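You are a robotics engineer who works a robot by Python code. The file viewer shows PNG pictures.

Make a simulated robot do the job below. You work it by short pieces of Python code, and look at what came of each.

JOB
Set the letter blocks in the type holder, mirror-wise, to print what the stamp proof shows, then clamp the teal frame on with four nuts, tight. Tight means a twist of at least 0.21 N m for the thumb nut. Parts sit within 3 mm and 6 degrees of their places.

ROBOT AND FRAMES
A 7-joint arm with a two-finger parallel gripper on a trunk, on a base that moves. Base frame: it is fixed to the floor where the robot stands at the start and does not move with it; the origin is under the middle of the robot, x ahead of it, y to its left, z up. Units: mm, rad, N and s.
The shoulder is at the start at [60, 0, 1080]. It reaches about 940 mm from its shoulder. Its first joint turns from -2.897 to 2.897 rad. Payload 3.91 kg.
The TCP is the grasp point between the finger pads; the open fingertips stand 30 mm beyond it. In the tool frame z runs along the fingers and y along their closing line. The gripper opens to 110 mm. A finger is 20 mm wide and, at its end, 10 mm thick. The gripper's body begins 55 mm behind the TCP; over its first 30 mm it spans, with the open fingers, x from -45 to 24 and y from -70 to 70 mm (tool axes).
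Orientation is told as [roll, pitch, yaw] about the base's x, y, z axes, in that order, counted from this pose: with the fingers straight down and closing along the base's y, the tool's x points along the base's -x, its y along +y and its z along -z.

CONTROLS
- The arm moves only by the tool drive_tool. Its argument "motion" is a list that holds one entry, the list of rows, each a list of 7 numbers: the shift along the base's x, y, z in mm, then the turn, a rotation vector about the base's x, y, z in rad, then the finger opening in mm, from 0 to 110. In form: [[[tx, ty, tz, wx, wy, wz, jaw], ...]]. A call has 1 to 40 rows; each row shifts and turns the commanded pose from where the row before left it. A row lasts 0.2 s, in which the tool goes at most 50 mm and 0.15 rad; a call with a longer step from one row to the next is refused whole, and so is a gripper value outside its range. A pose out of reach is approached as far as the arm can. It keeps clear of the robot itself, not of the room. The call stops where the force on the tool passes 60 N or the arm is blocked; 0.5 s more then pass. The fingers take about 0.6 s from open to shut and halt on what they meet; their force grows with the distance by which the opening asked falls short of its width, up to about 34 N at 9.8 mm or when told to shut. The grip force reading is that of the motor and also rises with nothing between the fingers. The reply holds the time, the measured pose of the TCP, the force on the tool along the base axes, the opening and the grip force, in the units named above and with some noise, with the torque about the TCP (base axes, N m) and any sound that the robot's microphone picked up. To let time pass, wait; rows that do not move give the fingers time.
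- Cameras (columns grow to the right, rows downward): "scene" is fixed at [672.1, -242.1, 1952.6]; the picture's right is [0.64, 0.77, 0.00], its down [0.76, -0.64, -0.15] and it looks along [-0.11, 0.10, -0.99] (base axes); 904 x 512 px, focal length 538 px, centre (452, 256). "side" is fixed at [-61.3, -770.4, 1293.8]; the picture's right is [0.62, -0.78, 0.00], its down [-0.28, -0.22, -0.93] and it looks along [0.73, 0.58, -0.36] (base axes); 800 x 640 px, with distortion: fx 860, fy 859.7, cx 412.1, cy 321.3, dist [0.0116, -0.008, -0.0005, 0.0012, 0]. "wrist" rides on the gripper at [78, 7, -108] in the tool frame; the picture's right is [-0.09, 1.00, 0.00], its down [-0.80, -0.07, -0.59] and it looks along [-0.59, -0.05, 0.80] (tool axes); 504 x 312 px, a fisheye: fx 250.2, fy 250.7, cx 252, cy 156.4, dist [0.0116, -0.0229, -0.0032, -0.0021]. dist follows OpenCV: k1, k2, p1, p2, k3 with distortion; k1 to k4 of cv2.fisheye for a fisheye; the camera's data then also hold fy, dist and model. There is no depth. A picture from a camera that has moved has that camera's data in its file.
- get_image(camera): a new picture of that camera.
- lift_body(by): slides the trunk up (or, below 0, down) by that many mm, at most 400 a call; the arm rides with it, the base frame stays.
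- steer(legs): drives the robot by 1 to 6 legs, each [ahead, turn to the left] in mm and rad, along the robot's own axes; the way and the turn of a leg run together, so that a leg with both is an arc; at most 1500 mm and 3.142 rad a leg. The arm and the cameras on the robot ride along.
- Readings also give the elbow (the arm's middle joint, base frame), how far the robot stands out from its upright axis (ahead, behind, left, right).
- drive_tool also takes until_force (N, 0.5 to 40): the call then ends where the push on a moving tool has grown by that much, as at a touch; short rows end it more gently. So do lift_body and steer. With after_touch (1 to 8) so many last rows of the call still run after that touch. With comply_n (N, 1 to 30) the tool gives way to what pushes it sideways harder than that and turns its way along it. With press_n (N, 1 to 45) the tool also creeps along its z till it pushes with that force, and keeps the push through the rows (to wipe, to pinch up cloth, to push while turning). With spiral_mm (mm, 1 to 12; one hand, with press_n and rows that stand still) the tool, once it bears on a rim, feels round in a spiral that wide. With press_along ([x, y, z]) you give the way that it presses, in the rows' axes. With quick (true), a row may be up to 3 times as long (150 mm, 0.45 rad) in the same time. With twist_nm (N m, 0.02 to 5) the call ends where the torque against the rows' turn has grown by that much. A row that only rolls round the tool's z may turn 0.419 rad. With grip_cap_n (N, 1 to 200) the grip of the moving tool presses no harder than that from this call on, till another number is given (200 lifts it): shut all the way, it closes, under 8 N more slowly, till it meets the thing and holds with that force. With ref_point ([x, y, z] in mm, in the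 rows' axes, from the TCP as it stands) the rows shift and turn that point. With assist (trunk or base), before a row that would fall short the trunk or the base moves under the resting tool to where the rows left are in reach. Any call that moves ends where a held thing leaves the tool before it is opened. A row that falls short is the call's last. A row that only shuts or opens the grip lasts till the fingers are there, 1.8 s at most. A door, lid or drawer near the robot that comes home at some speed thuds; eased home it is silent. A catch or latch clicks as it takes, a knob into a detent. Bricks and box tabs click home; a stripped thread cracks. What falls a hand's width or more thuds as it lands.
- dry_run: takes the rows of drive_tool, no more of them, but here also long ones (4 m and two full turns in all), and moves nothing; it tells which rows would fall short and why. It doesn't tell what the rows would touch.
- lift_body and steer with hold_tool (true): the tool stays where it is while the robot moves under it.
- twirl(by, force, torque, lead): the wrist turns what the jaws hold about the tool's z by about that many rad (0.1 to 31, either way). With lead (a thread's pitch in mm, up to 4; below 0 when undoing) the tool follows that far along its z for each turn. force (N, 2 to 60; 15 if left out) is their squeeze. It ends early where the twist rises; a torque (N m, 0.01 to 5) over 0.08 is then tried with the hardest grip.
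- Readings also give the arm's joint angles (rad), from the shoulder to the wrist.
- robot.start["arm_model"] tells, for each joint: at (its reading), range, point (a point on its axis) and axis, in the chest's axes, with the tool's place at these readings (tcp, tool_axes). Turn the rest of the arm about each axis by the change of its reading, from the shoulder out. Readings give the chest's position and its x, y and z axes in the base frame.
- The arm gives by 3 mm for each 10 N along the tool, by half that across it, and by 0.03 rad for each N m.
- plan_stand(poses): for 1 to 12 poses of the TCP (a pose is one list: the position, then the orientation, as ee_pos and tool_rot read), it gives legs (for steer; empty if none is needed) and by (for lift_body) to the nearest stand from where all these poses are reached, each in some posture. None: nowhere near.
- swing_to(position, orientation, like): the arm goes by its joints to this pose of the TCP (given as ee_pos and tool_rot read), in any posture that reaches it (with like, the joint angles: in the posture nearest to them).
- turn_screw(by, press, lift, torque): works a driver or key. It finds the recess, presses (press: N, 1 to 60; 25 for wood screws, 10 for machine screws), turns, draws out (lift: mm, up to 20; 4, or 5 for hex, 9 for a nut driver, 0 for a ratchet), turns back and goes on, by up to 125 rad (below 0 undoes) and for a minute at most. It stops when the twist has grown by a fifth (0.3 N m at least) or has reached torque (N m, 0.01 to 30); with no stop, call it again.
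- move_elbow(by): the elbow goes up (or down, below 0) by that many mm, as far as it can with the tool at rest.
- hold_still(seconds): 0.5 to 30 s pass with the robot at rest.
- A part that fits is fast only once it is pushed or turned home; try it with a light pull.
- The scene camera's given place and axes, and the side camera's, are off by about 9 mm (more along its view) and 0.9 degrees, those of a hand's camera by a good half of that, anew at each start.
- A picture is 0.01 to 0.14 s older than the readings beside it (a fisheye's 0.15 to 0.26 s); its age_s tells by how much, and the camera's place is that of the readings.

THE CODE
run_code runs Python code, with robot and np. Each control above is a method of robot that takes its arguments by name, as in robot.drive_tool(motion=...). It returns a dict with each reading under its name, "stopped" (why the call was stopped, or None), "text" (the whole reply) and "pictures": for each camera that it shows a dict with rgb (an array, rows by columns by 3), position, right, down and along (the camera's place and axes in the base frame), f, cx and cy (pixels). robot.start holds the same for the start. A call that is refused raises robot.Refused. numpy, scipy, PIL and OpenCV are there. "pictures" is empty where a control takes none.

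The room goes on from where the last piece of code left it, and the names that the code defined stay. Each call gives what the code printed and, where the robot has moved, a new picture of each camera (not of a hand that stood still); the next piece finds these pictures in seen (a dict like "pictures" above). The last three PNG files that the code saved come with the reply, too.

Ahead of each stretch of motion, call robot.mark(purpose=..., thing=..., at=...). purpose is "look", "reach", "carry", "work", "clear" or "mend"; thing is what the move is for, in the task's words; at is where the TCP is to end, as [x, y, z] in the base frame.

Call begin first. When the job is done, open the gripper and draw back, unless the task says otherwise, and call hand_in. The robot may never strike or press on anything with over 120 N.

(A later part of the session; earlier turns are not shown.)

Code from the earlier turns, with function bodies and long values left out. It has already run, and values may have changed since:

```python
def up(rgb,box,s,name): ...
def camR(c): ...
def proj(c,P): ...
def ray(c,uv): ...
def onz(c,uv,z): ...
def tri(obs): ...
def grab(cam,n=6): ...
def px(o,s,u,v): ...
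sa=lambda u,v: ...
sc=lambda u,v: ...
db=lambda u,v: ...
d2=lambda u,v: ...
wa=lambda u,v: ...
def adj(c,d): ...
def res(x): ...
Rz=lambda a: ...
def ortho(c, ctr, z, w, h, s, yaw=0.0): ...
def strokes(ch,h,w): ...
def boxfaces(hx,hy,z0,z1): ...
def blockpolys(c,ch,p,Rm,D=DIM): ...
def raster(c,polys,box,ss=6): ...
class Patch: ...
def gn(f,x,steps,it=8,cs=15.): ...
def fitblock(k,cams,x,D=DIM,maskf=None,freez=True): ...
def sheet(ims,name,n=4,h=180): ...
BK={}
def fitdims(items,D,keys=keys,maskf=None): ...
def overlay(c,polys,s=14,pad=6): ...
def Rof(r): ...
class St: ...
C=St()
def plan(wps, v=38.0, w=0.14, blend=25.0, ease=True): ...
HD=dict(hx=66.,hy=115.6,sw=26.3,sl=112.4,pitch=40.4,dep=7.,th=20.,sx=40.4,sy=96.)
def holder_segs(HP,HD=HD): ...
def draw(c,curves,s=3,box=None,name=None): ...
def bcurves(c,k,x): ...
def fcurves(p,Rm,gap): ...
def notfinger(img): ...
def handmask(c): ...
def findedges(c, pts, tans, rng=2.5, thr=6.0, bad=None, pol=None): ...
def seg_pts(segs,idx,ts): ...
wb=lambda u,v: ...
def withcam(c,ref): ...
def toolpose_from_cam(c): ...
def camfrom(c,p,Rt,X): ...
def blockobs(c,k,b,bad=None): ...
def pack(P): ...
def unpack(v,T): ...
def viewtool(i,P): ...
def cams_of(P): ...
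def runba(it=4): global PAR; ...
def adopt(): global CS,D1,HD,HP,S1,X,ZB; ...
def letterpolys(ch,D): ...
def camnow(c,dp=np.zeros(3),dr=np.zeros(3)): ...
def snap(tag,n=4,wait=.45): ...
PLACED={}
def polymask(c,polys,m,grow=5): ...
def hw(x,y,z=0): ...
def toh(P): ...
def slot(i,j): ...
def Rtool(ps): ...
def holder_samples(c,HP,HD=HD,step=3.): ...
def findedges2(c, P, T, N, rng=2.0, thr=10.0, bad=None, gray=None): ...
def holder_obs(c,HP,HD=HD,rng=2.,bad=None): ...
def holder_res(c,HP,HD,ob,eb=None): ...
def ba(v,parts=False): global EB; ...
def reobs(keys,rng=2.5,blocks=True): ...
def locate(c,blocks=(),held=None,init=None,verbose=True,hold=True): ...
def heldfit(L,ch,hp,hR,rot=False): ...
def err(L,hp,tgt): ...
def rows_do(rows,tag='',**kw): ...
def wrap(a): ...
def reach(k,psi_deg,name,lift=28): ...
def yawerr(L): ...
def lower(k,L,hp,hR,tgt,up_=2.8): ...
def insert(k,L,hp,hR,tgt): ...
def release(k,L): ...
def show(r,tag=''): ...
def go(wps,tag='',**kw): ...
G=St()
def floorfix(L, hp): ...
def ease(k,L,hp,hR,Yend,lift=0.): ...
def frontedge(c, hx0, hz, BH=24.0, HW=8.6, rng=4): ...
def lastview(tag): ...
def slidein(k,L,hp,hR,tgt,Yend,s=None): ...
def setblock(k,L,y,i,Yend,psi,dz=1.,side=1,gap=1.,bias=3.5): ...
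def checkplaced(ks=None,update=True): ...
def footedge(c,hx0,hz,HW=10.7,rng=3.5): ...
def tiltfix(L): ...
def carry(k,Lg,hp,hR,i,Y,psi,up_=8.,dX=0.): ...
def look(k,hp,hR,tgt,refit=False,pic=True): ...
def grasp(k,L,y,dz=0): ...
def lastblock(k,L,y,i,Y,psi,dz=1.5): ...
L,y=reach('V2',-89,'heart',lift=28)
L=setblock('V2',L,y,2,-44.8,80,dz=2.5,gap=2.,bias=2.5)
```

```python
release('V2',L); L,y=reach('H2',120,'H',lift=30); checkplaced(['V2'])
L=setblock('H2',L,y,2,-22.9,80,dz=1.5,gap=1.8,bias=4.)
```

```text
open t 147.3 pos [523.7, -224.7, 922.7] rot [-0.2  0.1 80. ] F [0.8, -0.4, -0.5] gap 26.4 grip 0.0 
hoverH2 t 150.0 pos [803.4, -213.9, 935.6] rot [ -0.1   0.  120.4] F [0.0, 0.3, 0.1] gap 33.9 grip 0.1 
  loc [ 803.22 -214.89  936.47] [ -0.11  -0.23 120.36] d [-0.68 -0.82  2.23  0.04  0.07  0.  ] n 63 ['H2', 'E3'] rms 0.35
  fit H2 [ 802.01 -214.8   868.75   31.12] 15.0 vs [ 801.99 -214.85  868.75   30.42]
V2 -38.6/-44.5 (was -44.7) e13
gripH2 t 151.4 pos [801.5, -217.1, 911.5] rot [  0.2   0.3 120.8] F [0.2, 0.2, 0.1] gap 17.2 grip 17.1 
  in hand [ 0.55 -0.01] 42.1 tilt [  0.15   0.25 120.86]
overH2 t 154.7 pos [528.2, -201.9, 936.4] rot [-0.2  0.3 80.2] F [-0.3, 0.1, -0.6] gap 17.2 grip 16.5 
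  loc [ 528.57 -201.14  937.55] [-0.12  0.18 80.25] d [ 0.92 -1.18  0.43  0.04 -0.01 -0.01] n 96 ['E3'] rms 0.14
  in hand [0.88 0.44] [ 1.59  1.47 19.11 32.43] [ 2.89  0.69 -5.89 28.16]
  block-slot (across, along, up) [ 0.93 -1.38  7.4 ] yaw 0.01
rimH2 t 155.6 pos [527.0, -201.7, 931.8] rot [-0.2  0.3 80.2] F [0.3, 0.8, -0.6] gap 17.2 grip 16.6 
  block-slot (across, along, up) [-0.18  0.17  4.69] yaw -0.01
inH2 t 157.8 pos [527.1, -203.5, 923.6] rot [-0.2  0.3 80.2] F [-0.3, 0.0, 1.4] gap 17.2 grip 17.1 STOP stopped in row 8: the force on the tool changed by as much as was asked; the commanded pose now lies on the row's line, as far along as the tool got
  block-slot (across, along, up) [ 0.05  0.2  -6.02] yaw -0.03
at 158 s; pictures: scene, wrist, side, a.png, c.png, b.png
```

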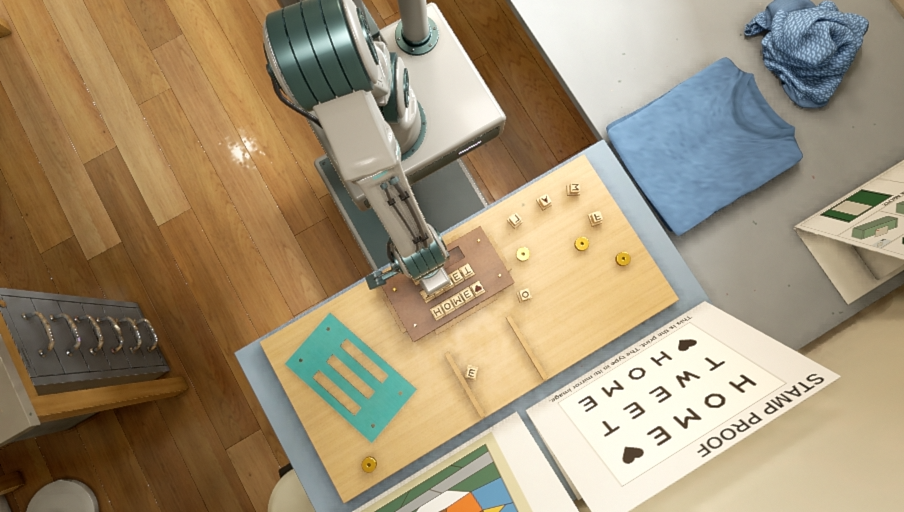

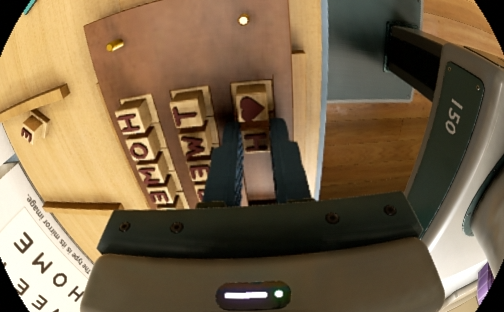

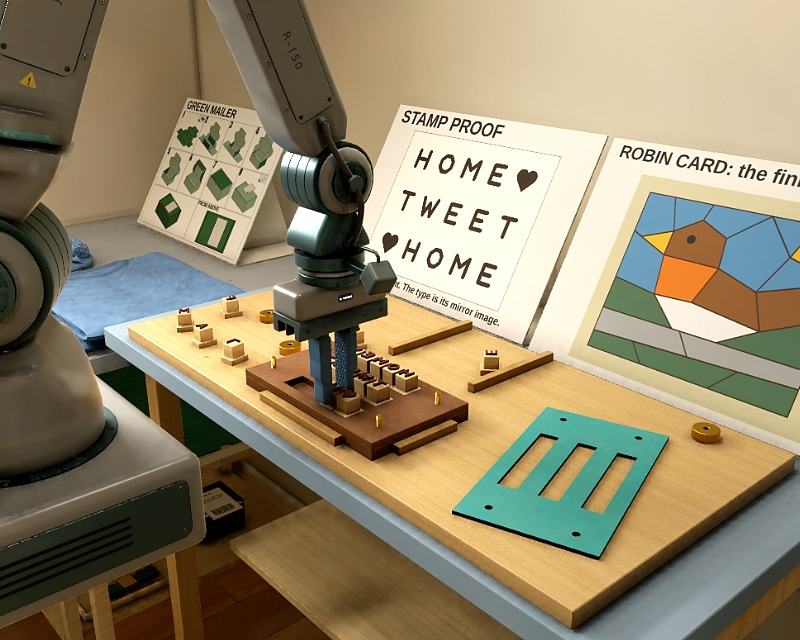

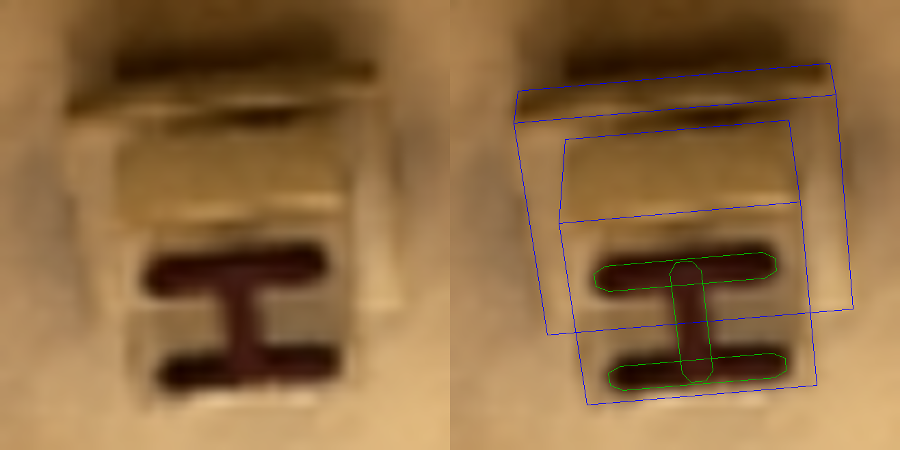

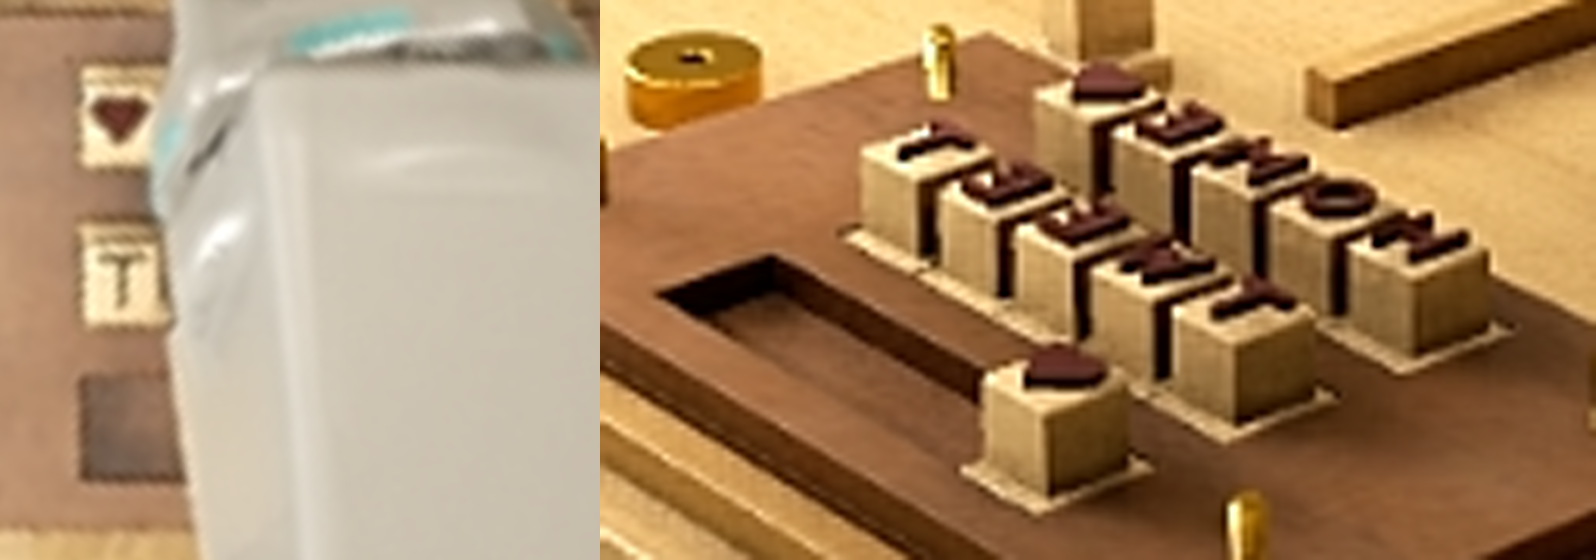

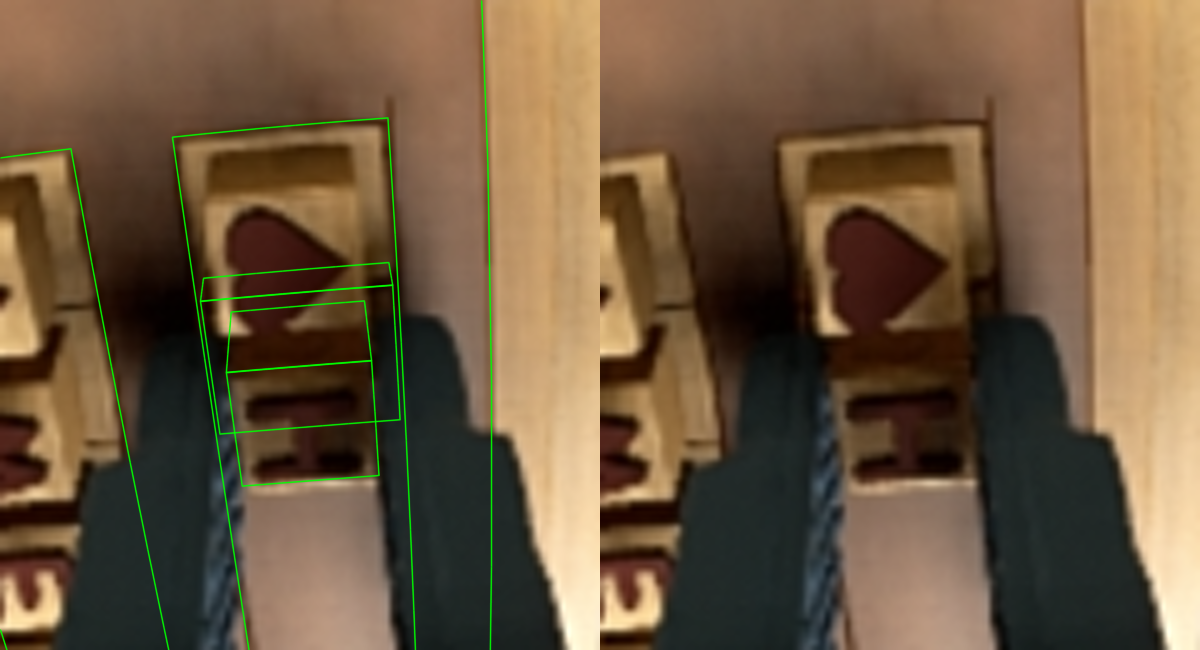

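```python
release('H2',L); L,y=reach('O2',-23,'O',lift=29); checkplaced(['V2','H2'])
```

```text
open t 158.3 pos [527.1, -203.5, 923.6] rot [-0.2  0.3 80.2] F [0.2, -0.1, 0.0] gap 26.0 grip 0.1 
hoverO2 t 162.2 pos [684.9, -88.2, 936.4] rot [ -0.3   0.3 -23.1] F [0.7, -0.3, 1.0] gap 34.0 grip 0.0 
  loc [684.63 -88.99 937.68] [ -0.15   0.22 -22.97] d [-0.84  0.76  1.02  0.03  0.02  0.1 ] n 128 ['O2'] rms 0.36
  fit O2 [686.48 -88.79 868.75  63.77] 18.4 vs [685.97 -88.13 868.75  66.93]
  fit O2 [686.43 -88.91 868.75 160.41] 17.1 vs [685.97 -88.13 868.75  66.93]
V2 -38.9/-44.5 (was -44.7) e17; H2 -39.6/-21.1 (was -22.7) e17
at 162 s; pictures: scene, wrist, side, a.png, c.png
```

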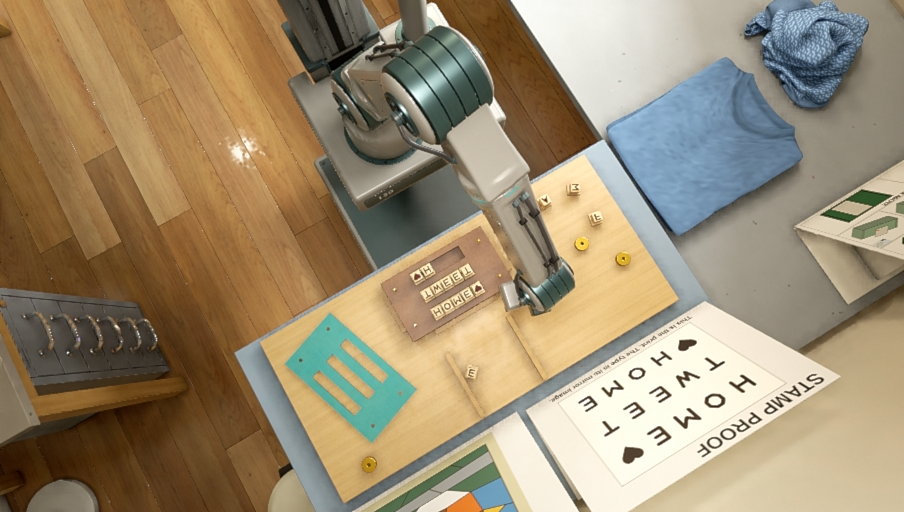

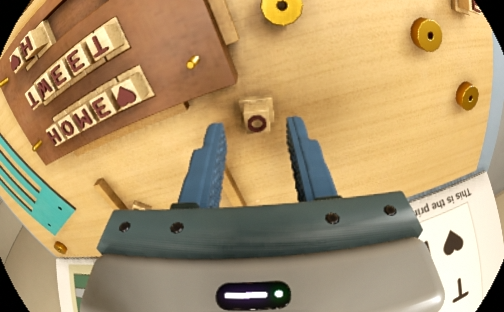

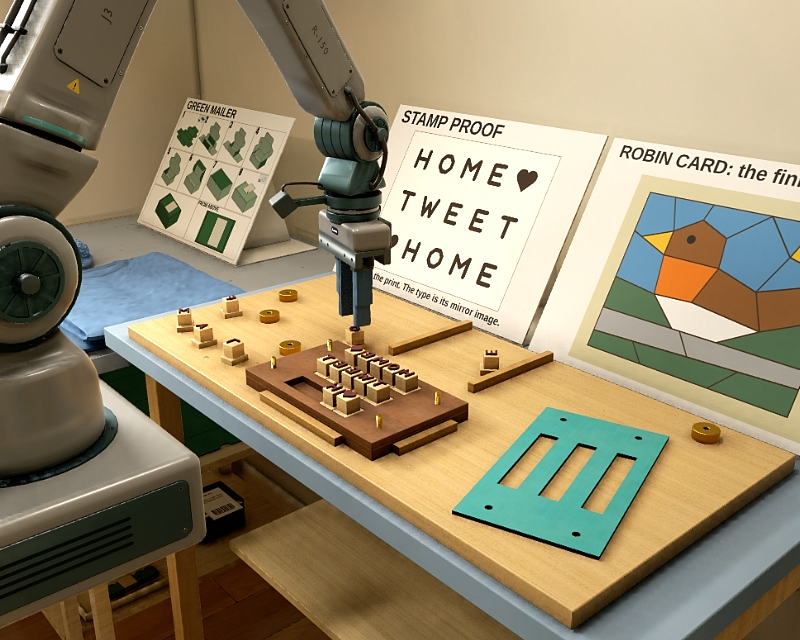

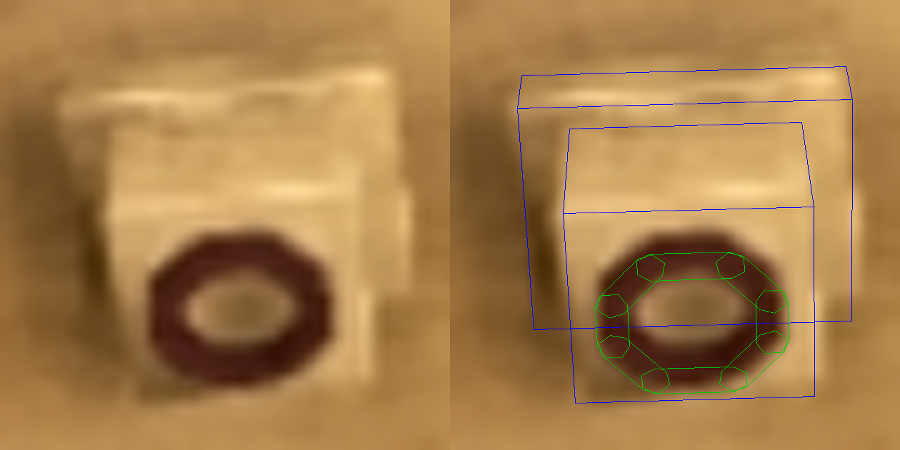

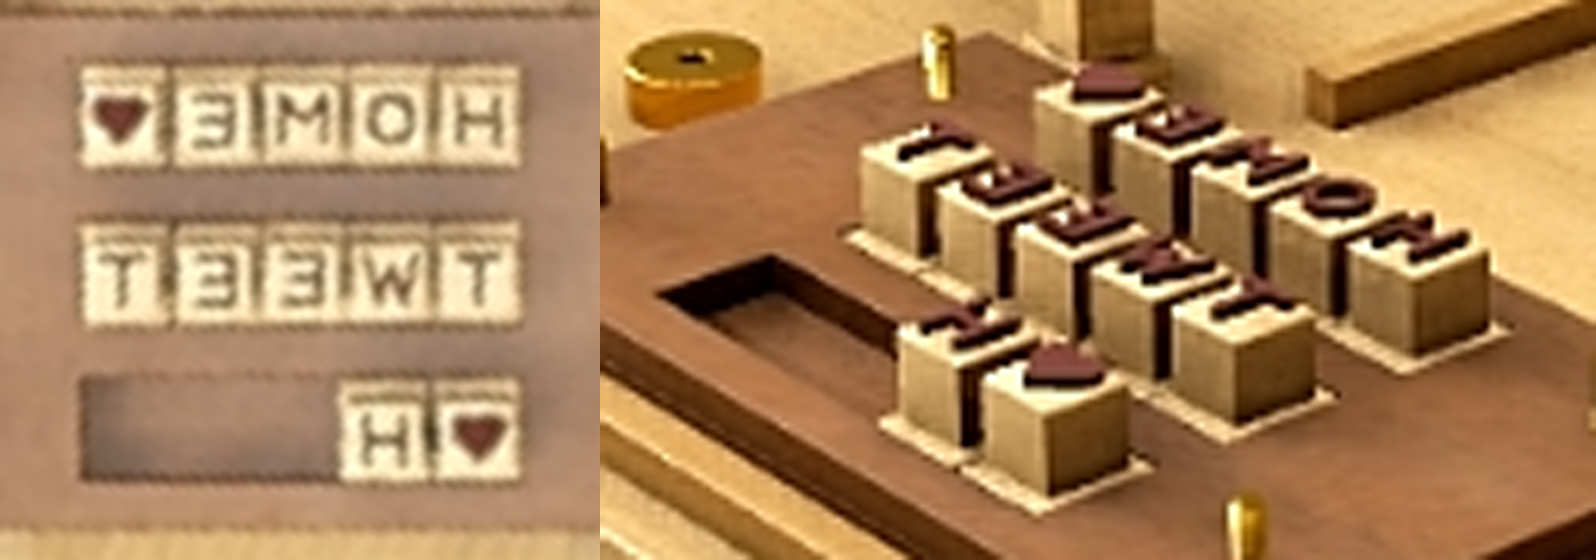

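```python
y=BK['O2'].copy(); PLACED['H2'][:2]=hw(-HD['pitch'],-21.2)[:2]
L=setblock('O2',L,y,2,-0.9,-100,dz=1.5,gap=3.,bias=5.)
```

```text
gripO2 t 163.8 pos [689.9, -89.0, 911.2] rot [ -0.1   0.  -23. ] F [-0.6, -0.3, 0.4] gap 17.3 grip 17.4 
  in hand [0.45 0.18] 44.4 tilt [ -0.32  -0.01 -22.99]
overO2 t 167.2 pos [530.2, -179.9, 936.2] rot [  0.2   0.1 -99.9] F [-0.7, -0.3, 0.4] gap 17.3 grip 17.6 
  loc [ 531.34 -179.28  938.95] [  0.03  -0.04 -99.86] d [0.3  0.08 2.48 0.02 0.   0.05] n 87 ['E3'] rms 0.23
  in hand [ 0.55 -0.49] [ 0.02  1.34 -7.59 49.23] [ 2.29  0.21  1.03 93.1 ]
  block-slot (across, along, up) [-0.11  0.86  6.46] yaw -0.1
rimO2 t 168.3 pos [531.0, -183.3, 932.3] rot [  0.2   0.1 -99.9] F [0.4, 0.2, 0.6] gap 17.3 grip 17.5 
  block-slot (across, along, up) [ 0.41 -0.57  1.13] yaw -0.17
inO2 t 170.1 pos [529.5, -183.9, 924.6] rot [  0.2   0.1 -99.9] F [1.0, -0.7, -0.1] gap 17.2 grip 16.9 
  block-slot (across, along, up) [-0.26  0.67 -6.33] yaw -0.17
at 170 s; pictures: scene, wrist, side, b.png
```

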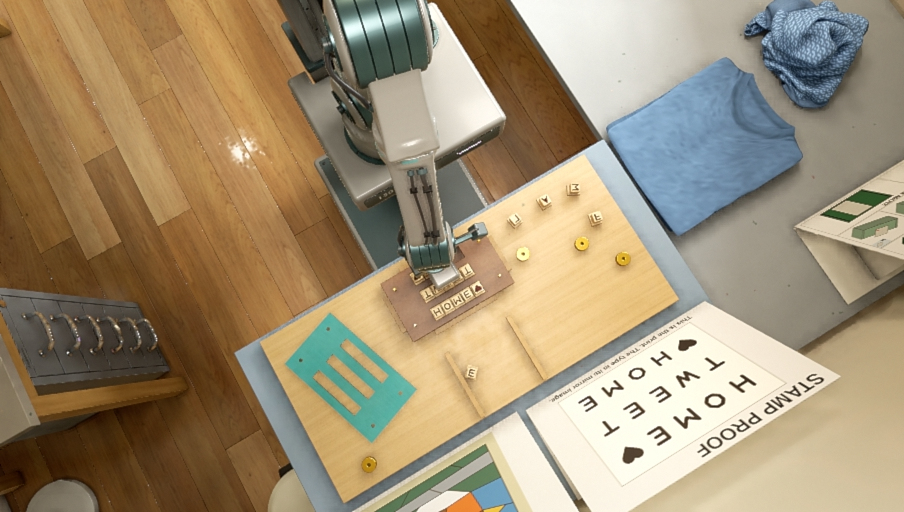

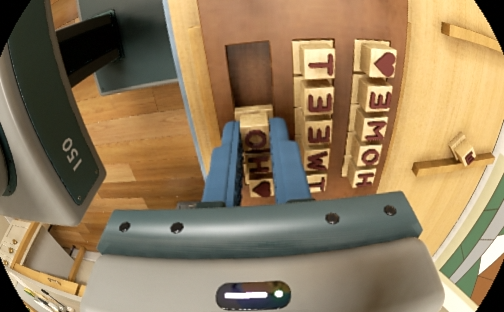

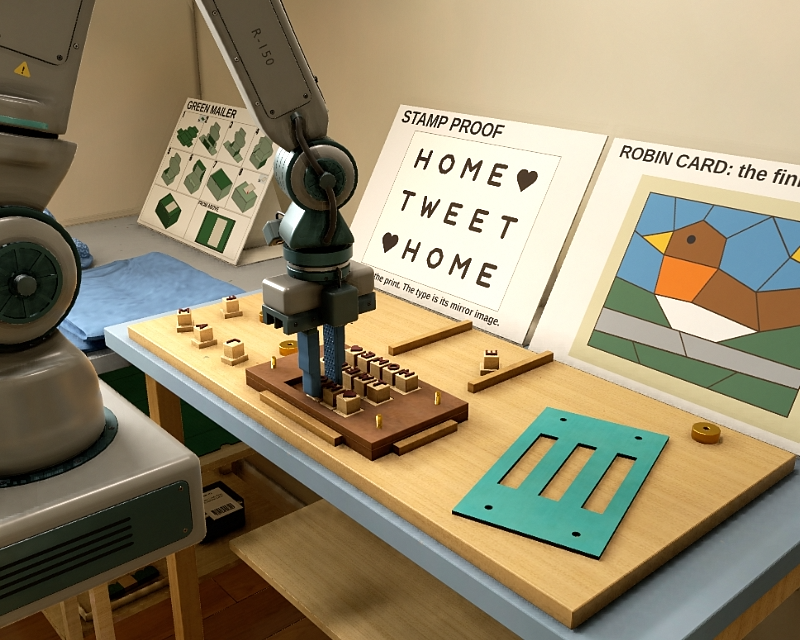

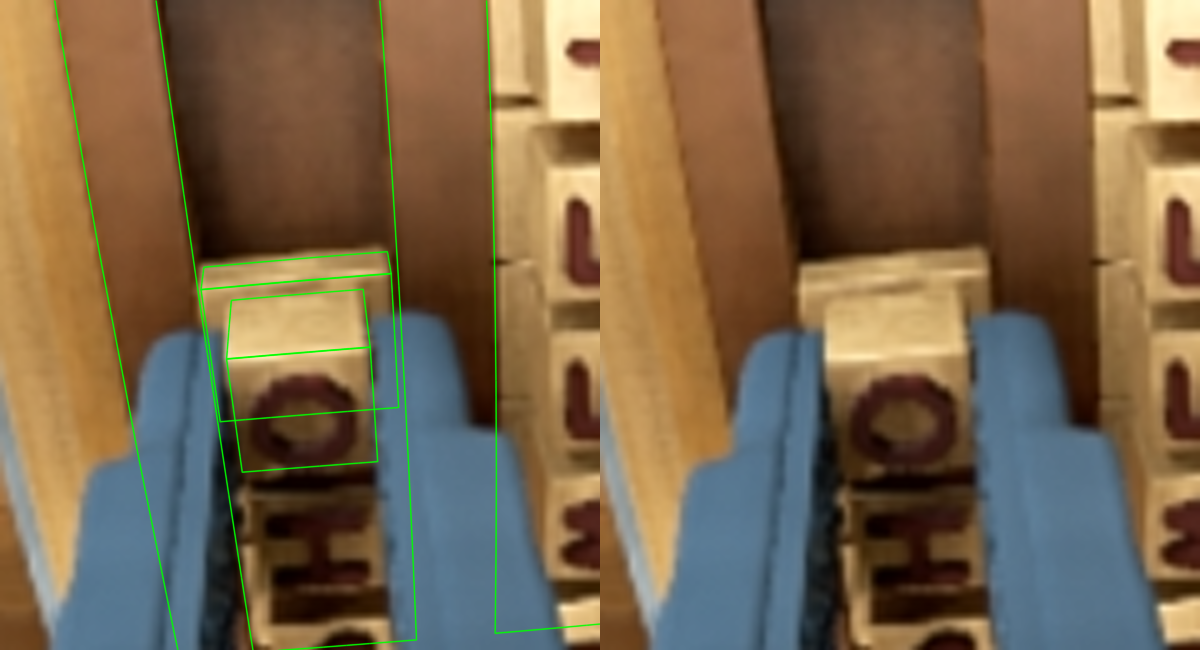

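```python
release('O2',L); L,y=reach('M1',-40,'M',lift=28); checkplaced(['V2','H2','O2'])
L=setblock('M1',L,y,2,20.9,-100,dz=1.5,gap=2.8,bias=5.)
```

```text
open t 170.6 pos [529.5, -183.7, 924.6] rot [  0.2   0.  -99.9] F [-0.2, -0.2, 0.2] gap 26.0 grip 0.2 
hoverM1 t 173.4 pos [589.4, 130.7, 935.4] rot [  0.2  -0.1 -40.5] F [-0.2, 0.1, 0.4] gap 34.0 grip 0.1 
  loc [589.38 128.22 937.36] [  0.31  -0.13 -40.52] d [-0.44 -1.8   1.98  0.04  0.    0.  ] n 0 ['M1', 'A'] rms 1.39
  fit M1 [589.53 129.56 868.75  51.11] 10.0 vs [589.55 129.65 868.75  49.51]
V2 -38.9/-44.5 (was -44.7) e16; H2 -39.7/-21.1 (was -21.2) e16; O2 -39.4/1.6 (was -0.2) e19
gripM1 t 175.1 pos [589.6, 131.0, 911.4] rot [  0.1   0.3 -39.7] F [-0.1, -0.1, -1.0] gap 17.3 grip 17.7 
  in hand [-1.95  0.22] 42.9 tilt [  0.09  -0.   -39.69]
overM1 t 178.5 pos [537.3, -154.3, 936.5] rot [   0.1    0.2 -100. ] F [0.2, -0.9, -1.0] gap 17.2 grip 16.6 
  loc [ 538.1  -155.05  937.71] [ -0.01   0.13 -99.99] d [ 0.04 -0.67  0.47  0.02  0.01  0.04] n 93 ['E3'] rms 0.25
  in hand [-2.03 -0.25] [-0.56  0.83 -5.82 60.17] [-0.93  0.2   1.09 83.78]
  block-slot (across, along, up) [2.41 1.2  6.69] yaw -0.23
rimM1 t 179.5 pos [534.6, -157.0, 932.4] rot [ -0.1   0.3 -99.5] F [1.5, 0.3, -0.7] gap 17.2 grip 17.0 
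  block-slot (across, along, up) [-0.89  0.9   3.01] yaw 0.29
inM1 t 181.2 pos [533.0, -160.8, 924.0] rot [  0.2   0.4 -99.5] F [1.4, 2.4, 6.0] gap 17.2 grip 16.8 
  block-slot (across, along, up) [-0.25 -1.08 -6.74] yaw 0.25
at 181 s; pictures: scene, wrist, side, a.png, c.png, b.png
```

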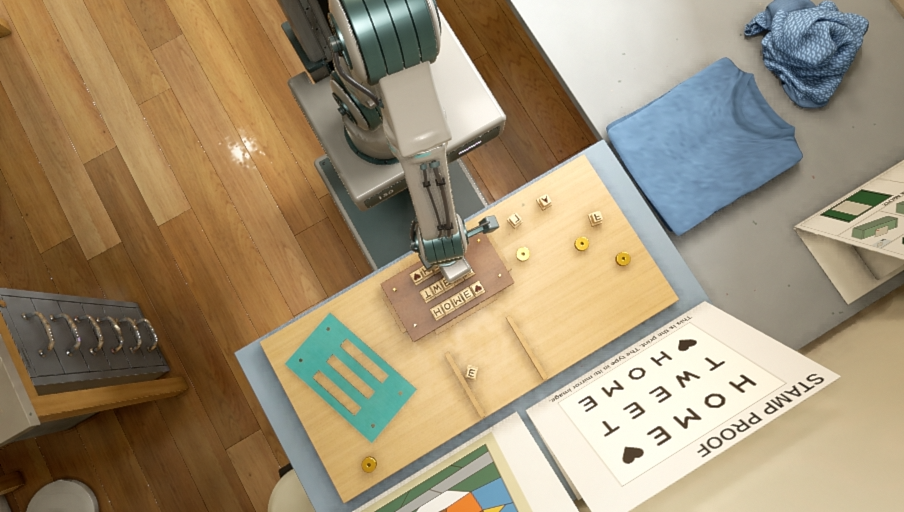

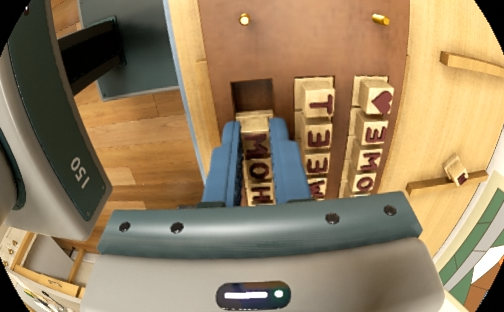

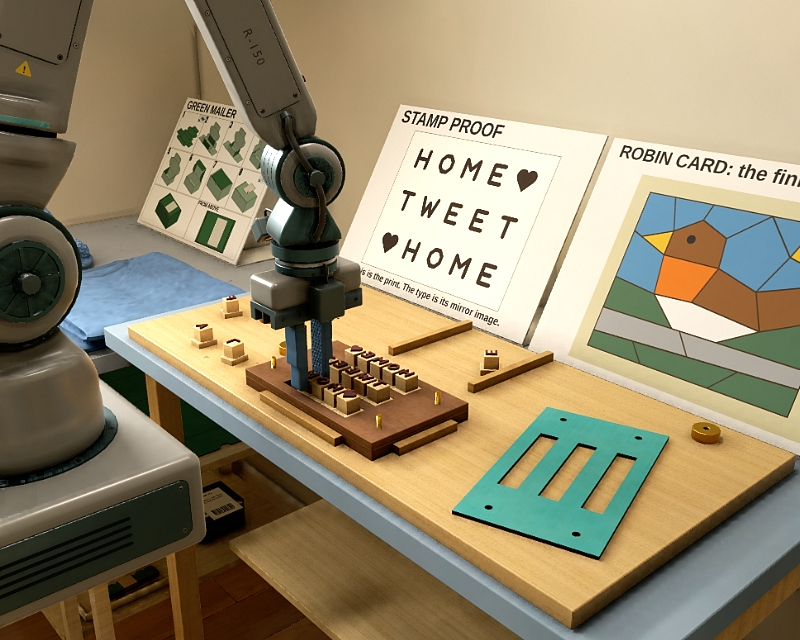

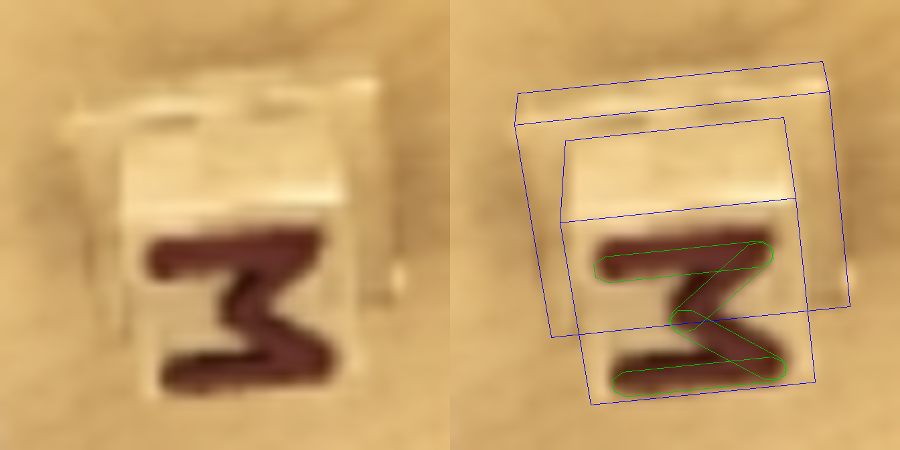

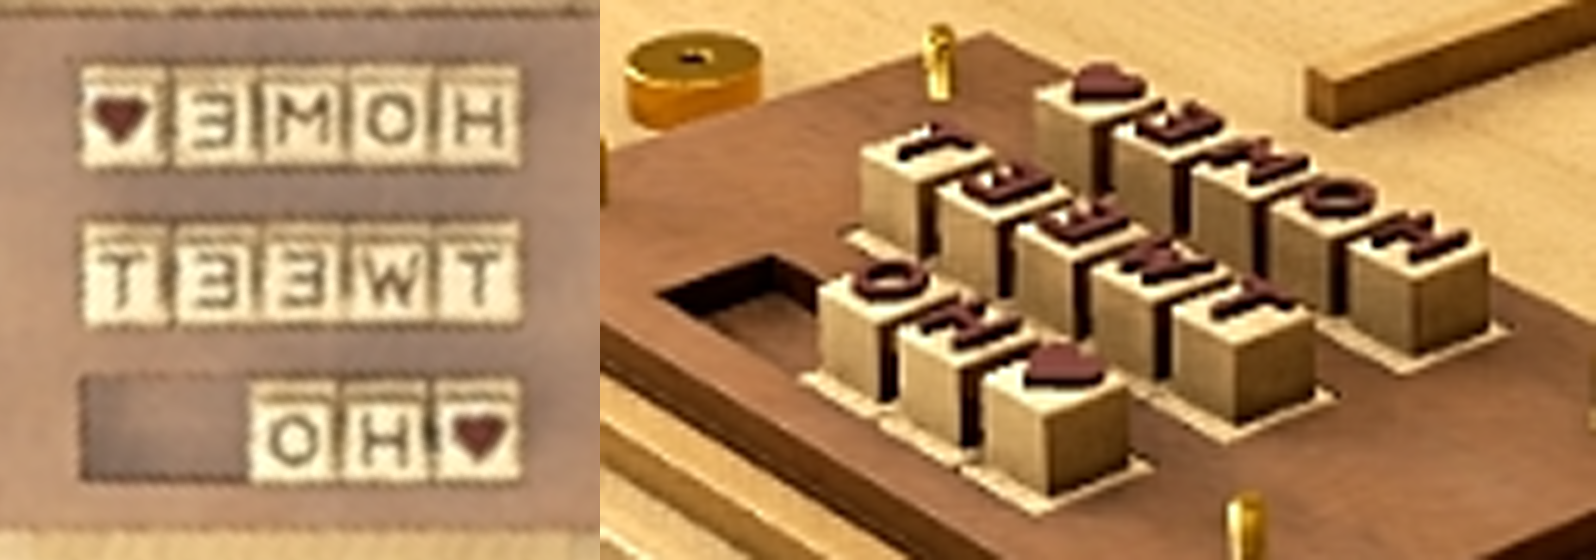

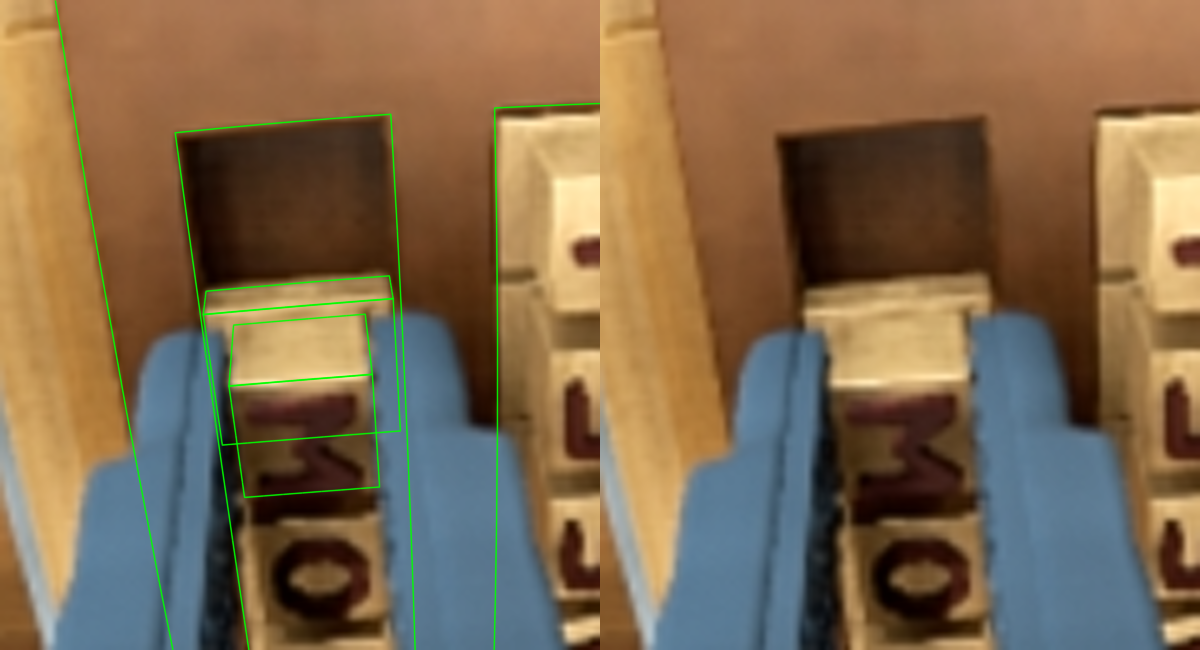

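```python
release('M1',L); L,y=reach('E3',-144,'E',lift=30); checkplaced(['V2','H2','O2','M1'])
```

```text
open t 182.2 pos [532.5, -161.2, 923.9] rot [  0.    0.3 -99.6] F [0.1, 0.3, 0.9] gap 26.1 grip 0.1 
hoverE3 t 184.6 pos [731.6, -264.9, 934.0] rot [   0.1    0.1 -143.8] F [0.4, -0.7, 0.2] gap 34.0 grip 0.1 
  loc [ 731.91 -264.9   934.71] [  -0.01   -0.03 -143.87] d [ 2.3   0.97  1.15  0.07  0.02 -0.08] n 61 ['E3'] rms 0.27
  fit E3 [ 732.03 -264.44  868.75  -54.29] 16.9 vs [ 732.04 -264.46  868.75  -53.75]
V2 -39.0/-44.6 (was -44.7) e15; H2 -39.5/-22.5 (was -21.2) e18; O2 -38.9/-0.5 (was -0.2) e19; M1 -39.5/21.5 (was 19.8) e17
at 185 s; pictures: scene, wrist, side, a.png, c.png
```

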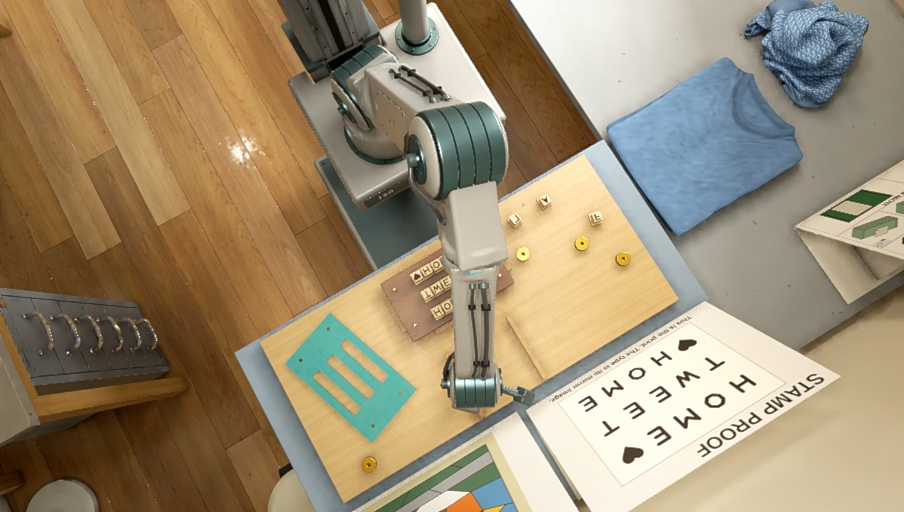

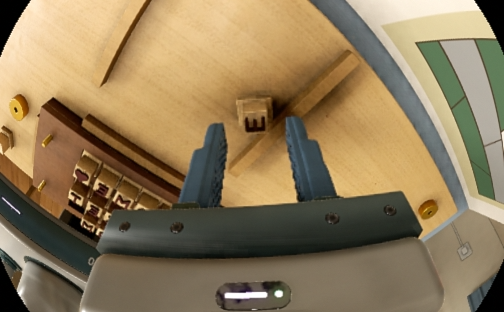

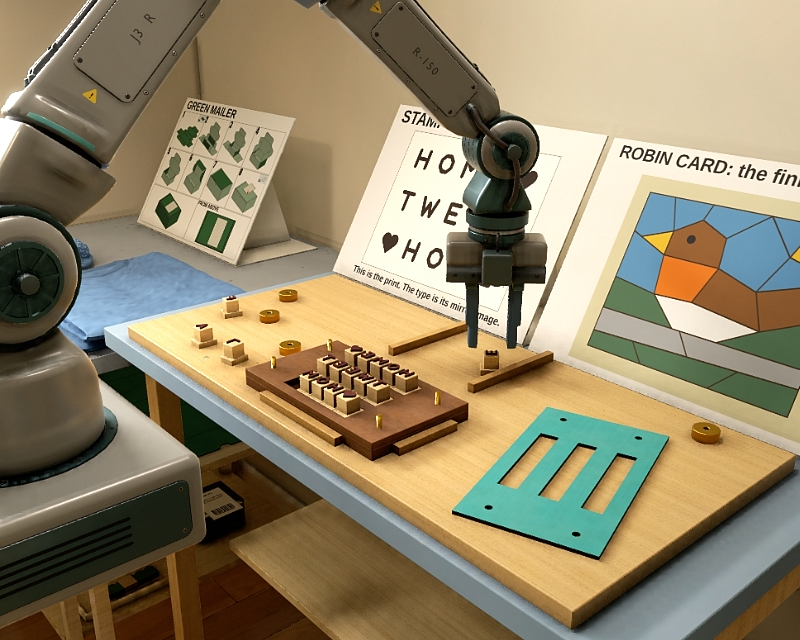

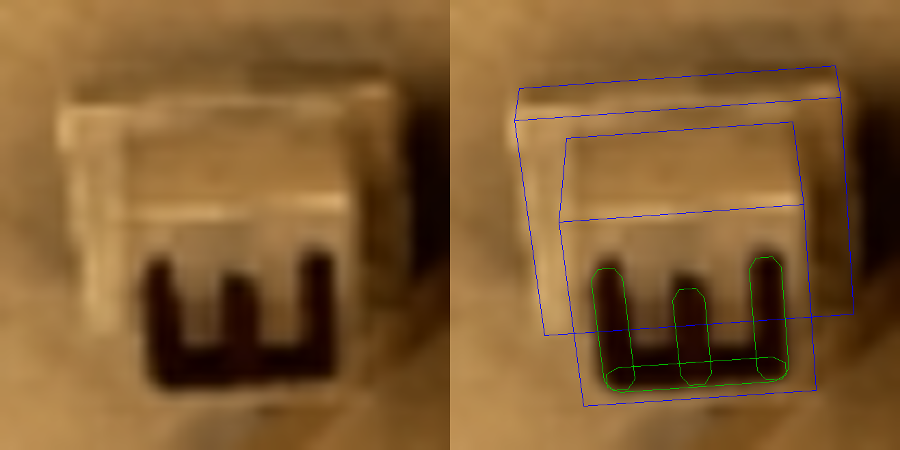

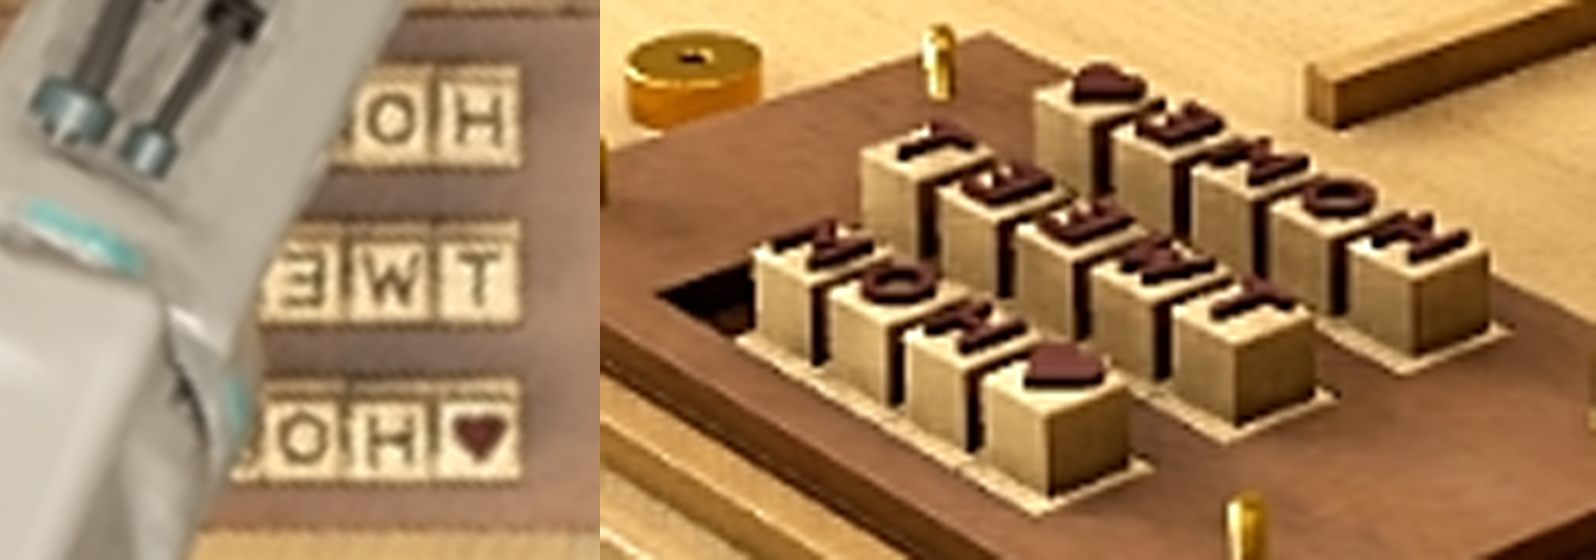

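```python
for k,Y in [('V2',-44.8),('H2',-22.8),('O2',-.8),('M1',21.2)]: PLACED[k][:2]=hw(-HD['pitch'],Y)[:2]
L=lastblock('E3',L,y,2,43.4,-100,dz=2.)
```

```text
gripE3 t 186.1 pos [731.2, -263.5, 913.1] rot [   0.1    0.  -144.2] F [0.0, -0.7, 0.5] gap 17.2 grip 17.4 
  in hand [-0.82 -0.29] 45.2 tilt [   0.03   -0.   -144.26]
overE3 t 189.1 pos [539.1, -136.8, 939.0] rot [  0.   -0.2 -99.6] F [-0.2, 0.2, -0.1] gap 17.2 grip 17.4 
  loc [ 539.14 -138.22  941.26] [ -0.17  -0.22 -99.61] d [-0.03 -1.38  0.9   0.03 -0.    0.02] n 114 [] rms 0.28
  in hand [-0.66 -0.23] [ 0.34  0.88 -7.02 38.97] [ 0.22  0.18  0.69 98.78]
  block-slot (across, along, up) [ 0.46 -1.08  7.99] yaw 0.15
rimE3 t 190.0 pos [538.4, -138.1, 934.1] rot [ -0.1  -0.1 -99.6] F [-0.3, 0.4, -0.2] gap 17.2 grip 17.4 
  block-slot (across, along, up) [-0.14  1.55  3.07] yaw 0.09
inE3 t 192.0 pos [538.7, -139.4, 924.3] rot [ -0.1  -0.1 -99.6] F [-0.6, 0.0, -0.1] gap 17.2 grip 17.2 
  block-slot (across, along, up) [ 0.31 -1.01 -7.83] yaw 0.14
at 192 s; pictures: scene, wrist, side, b.png
```

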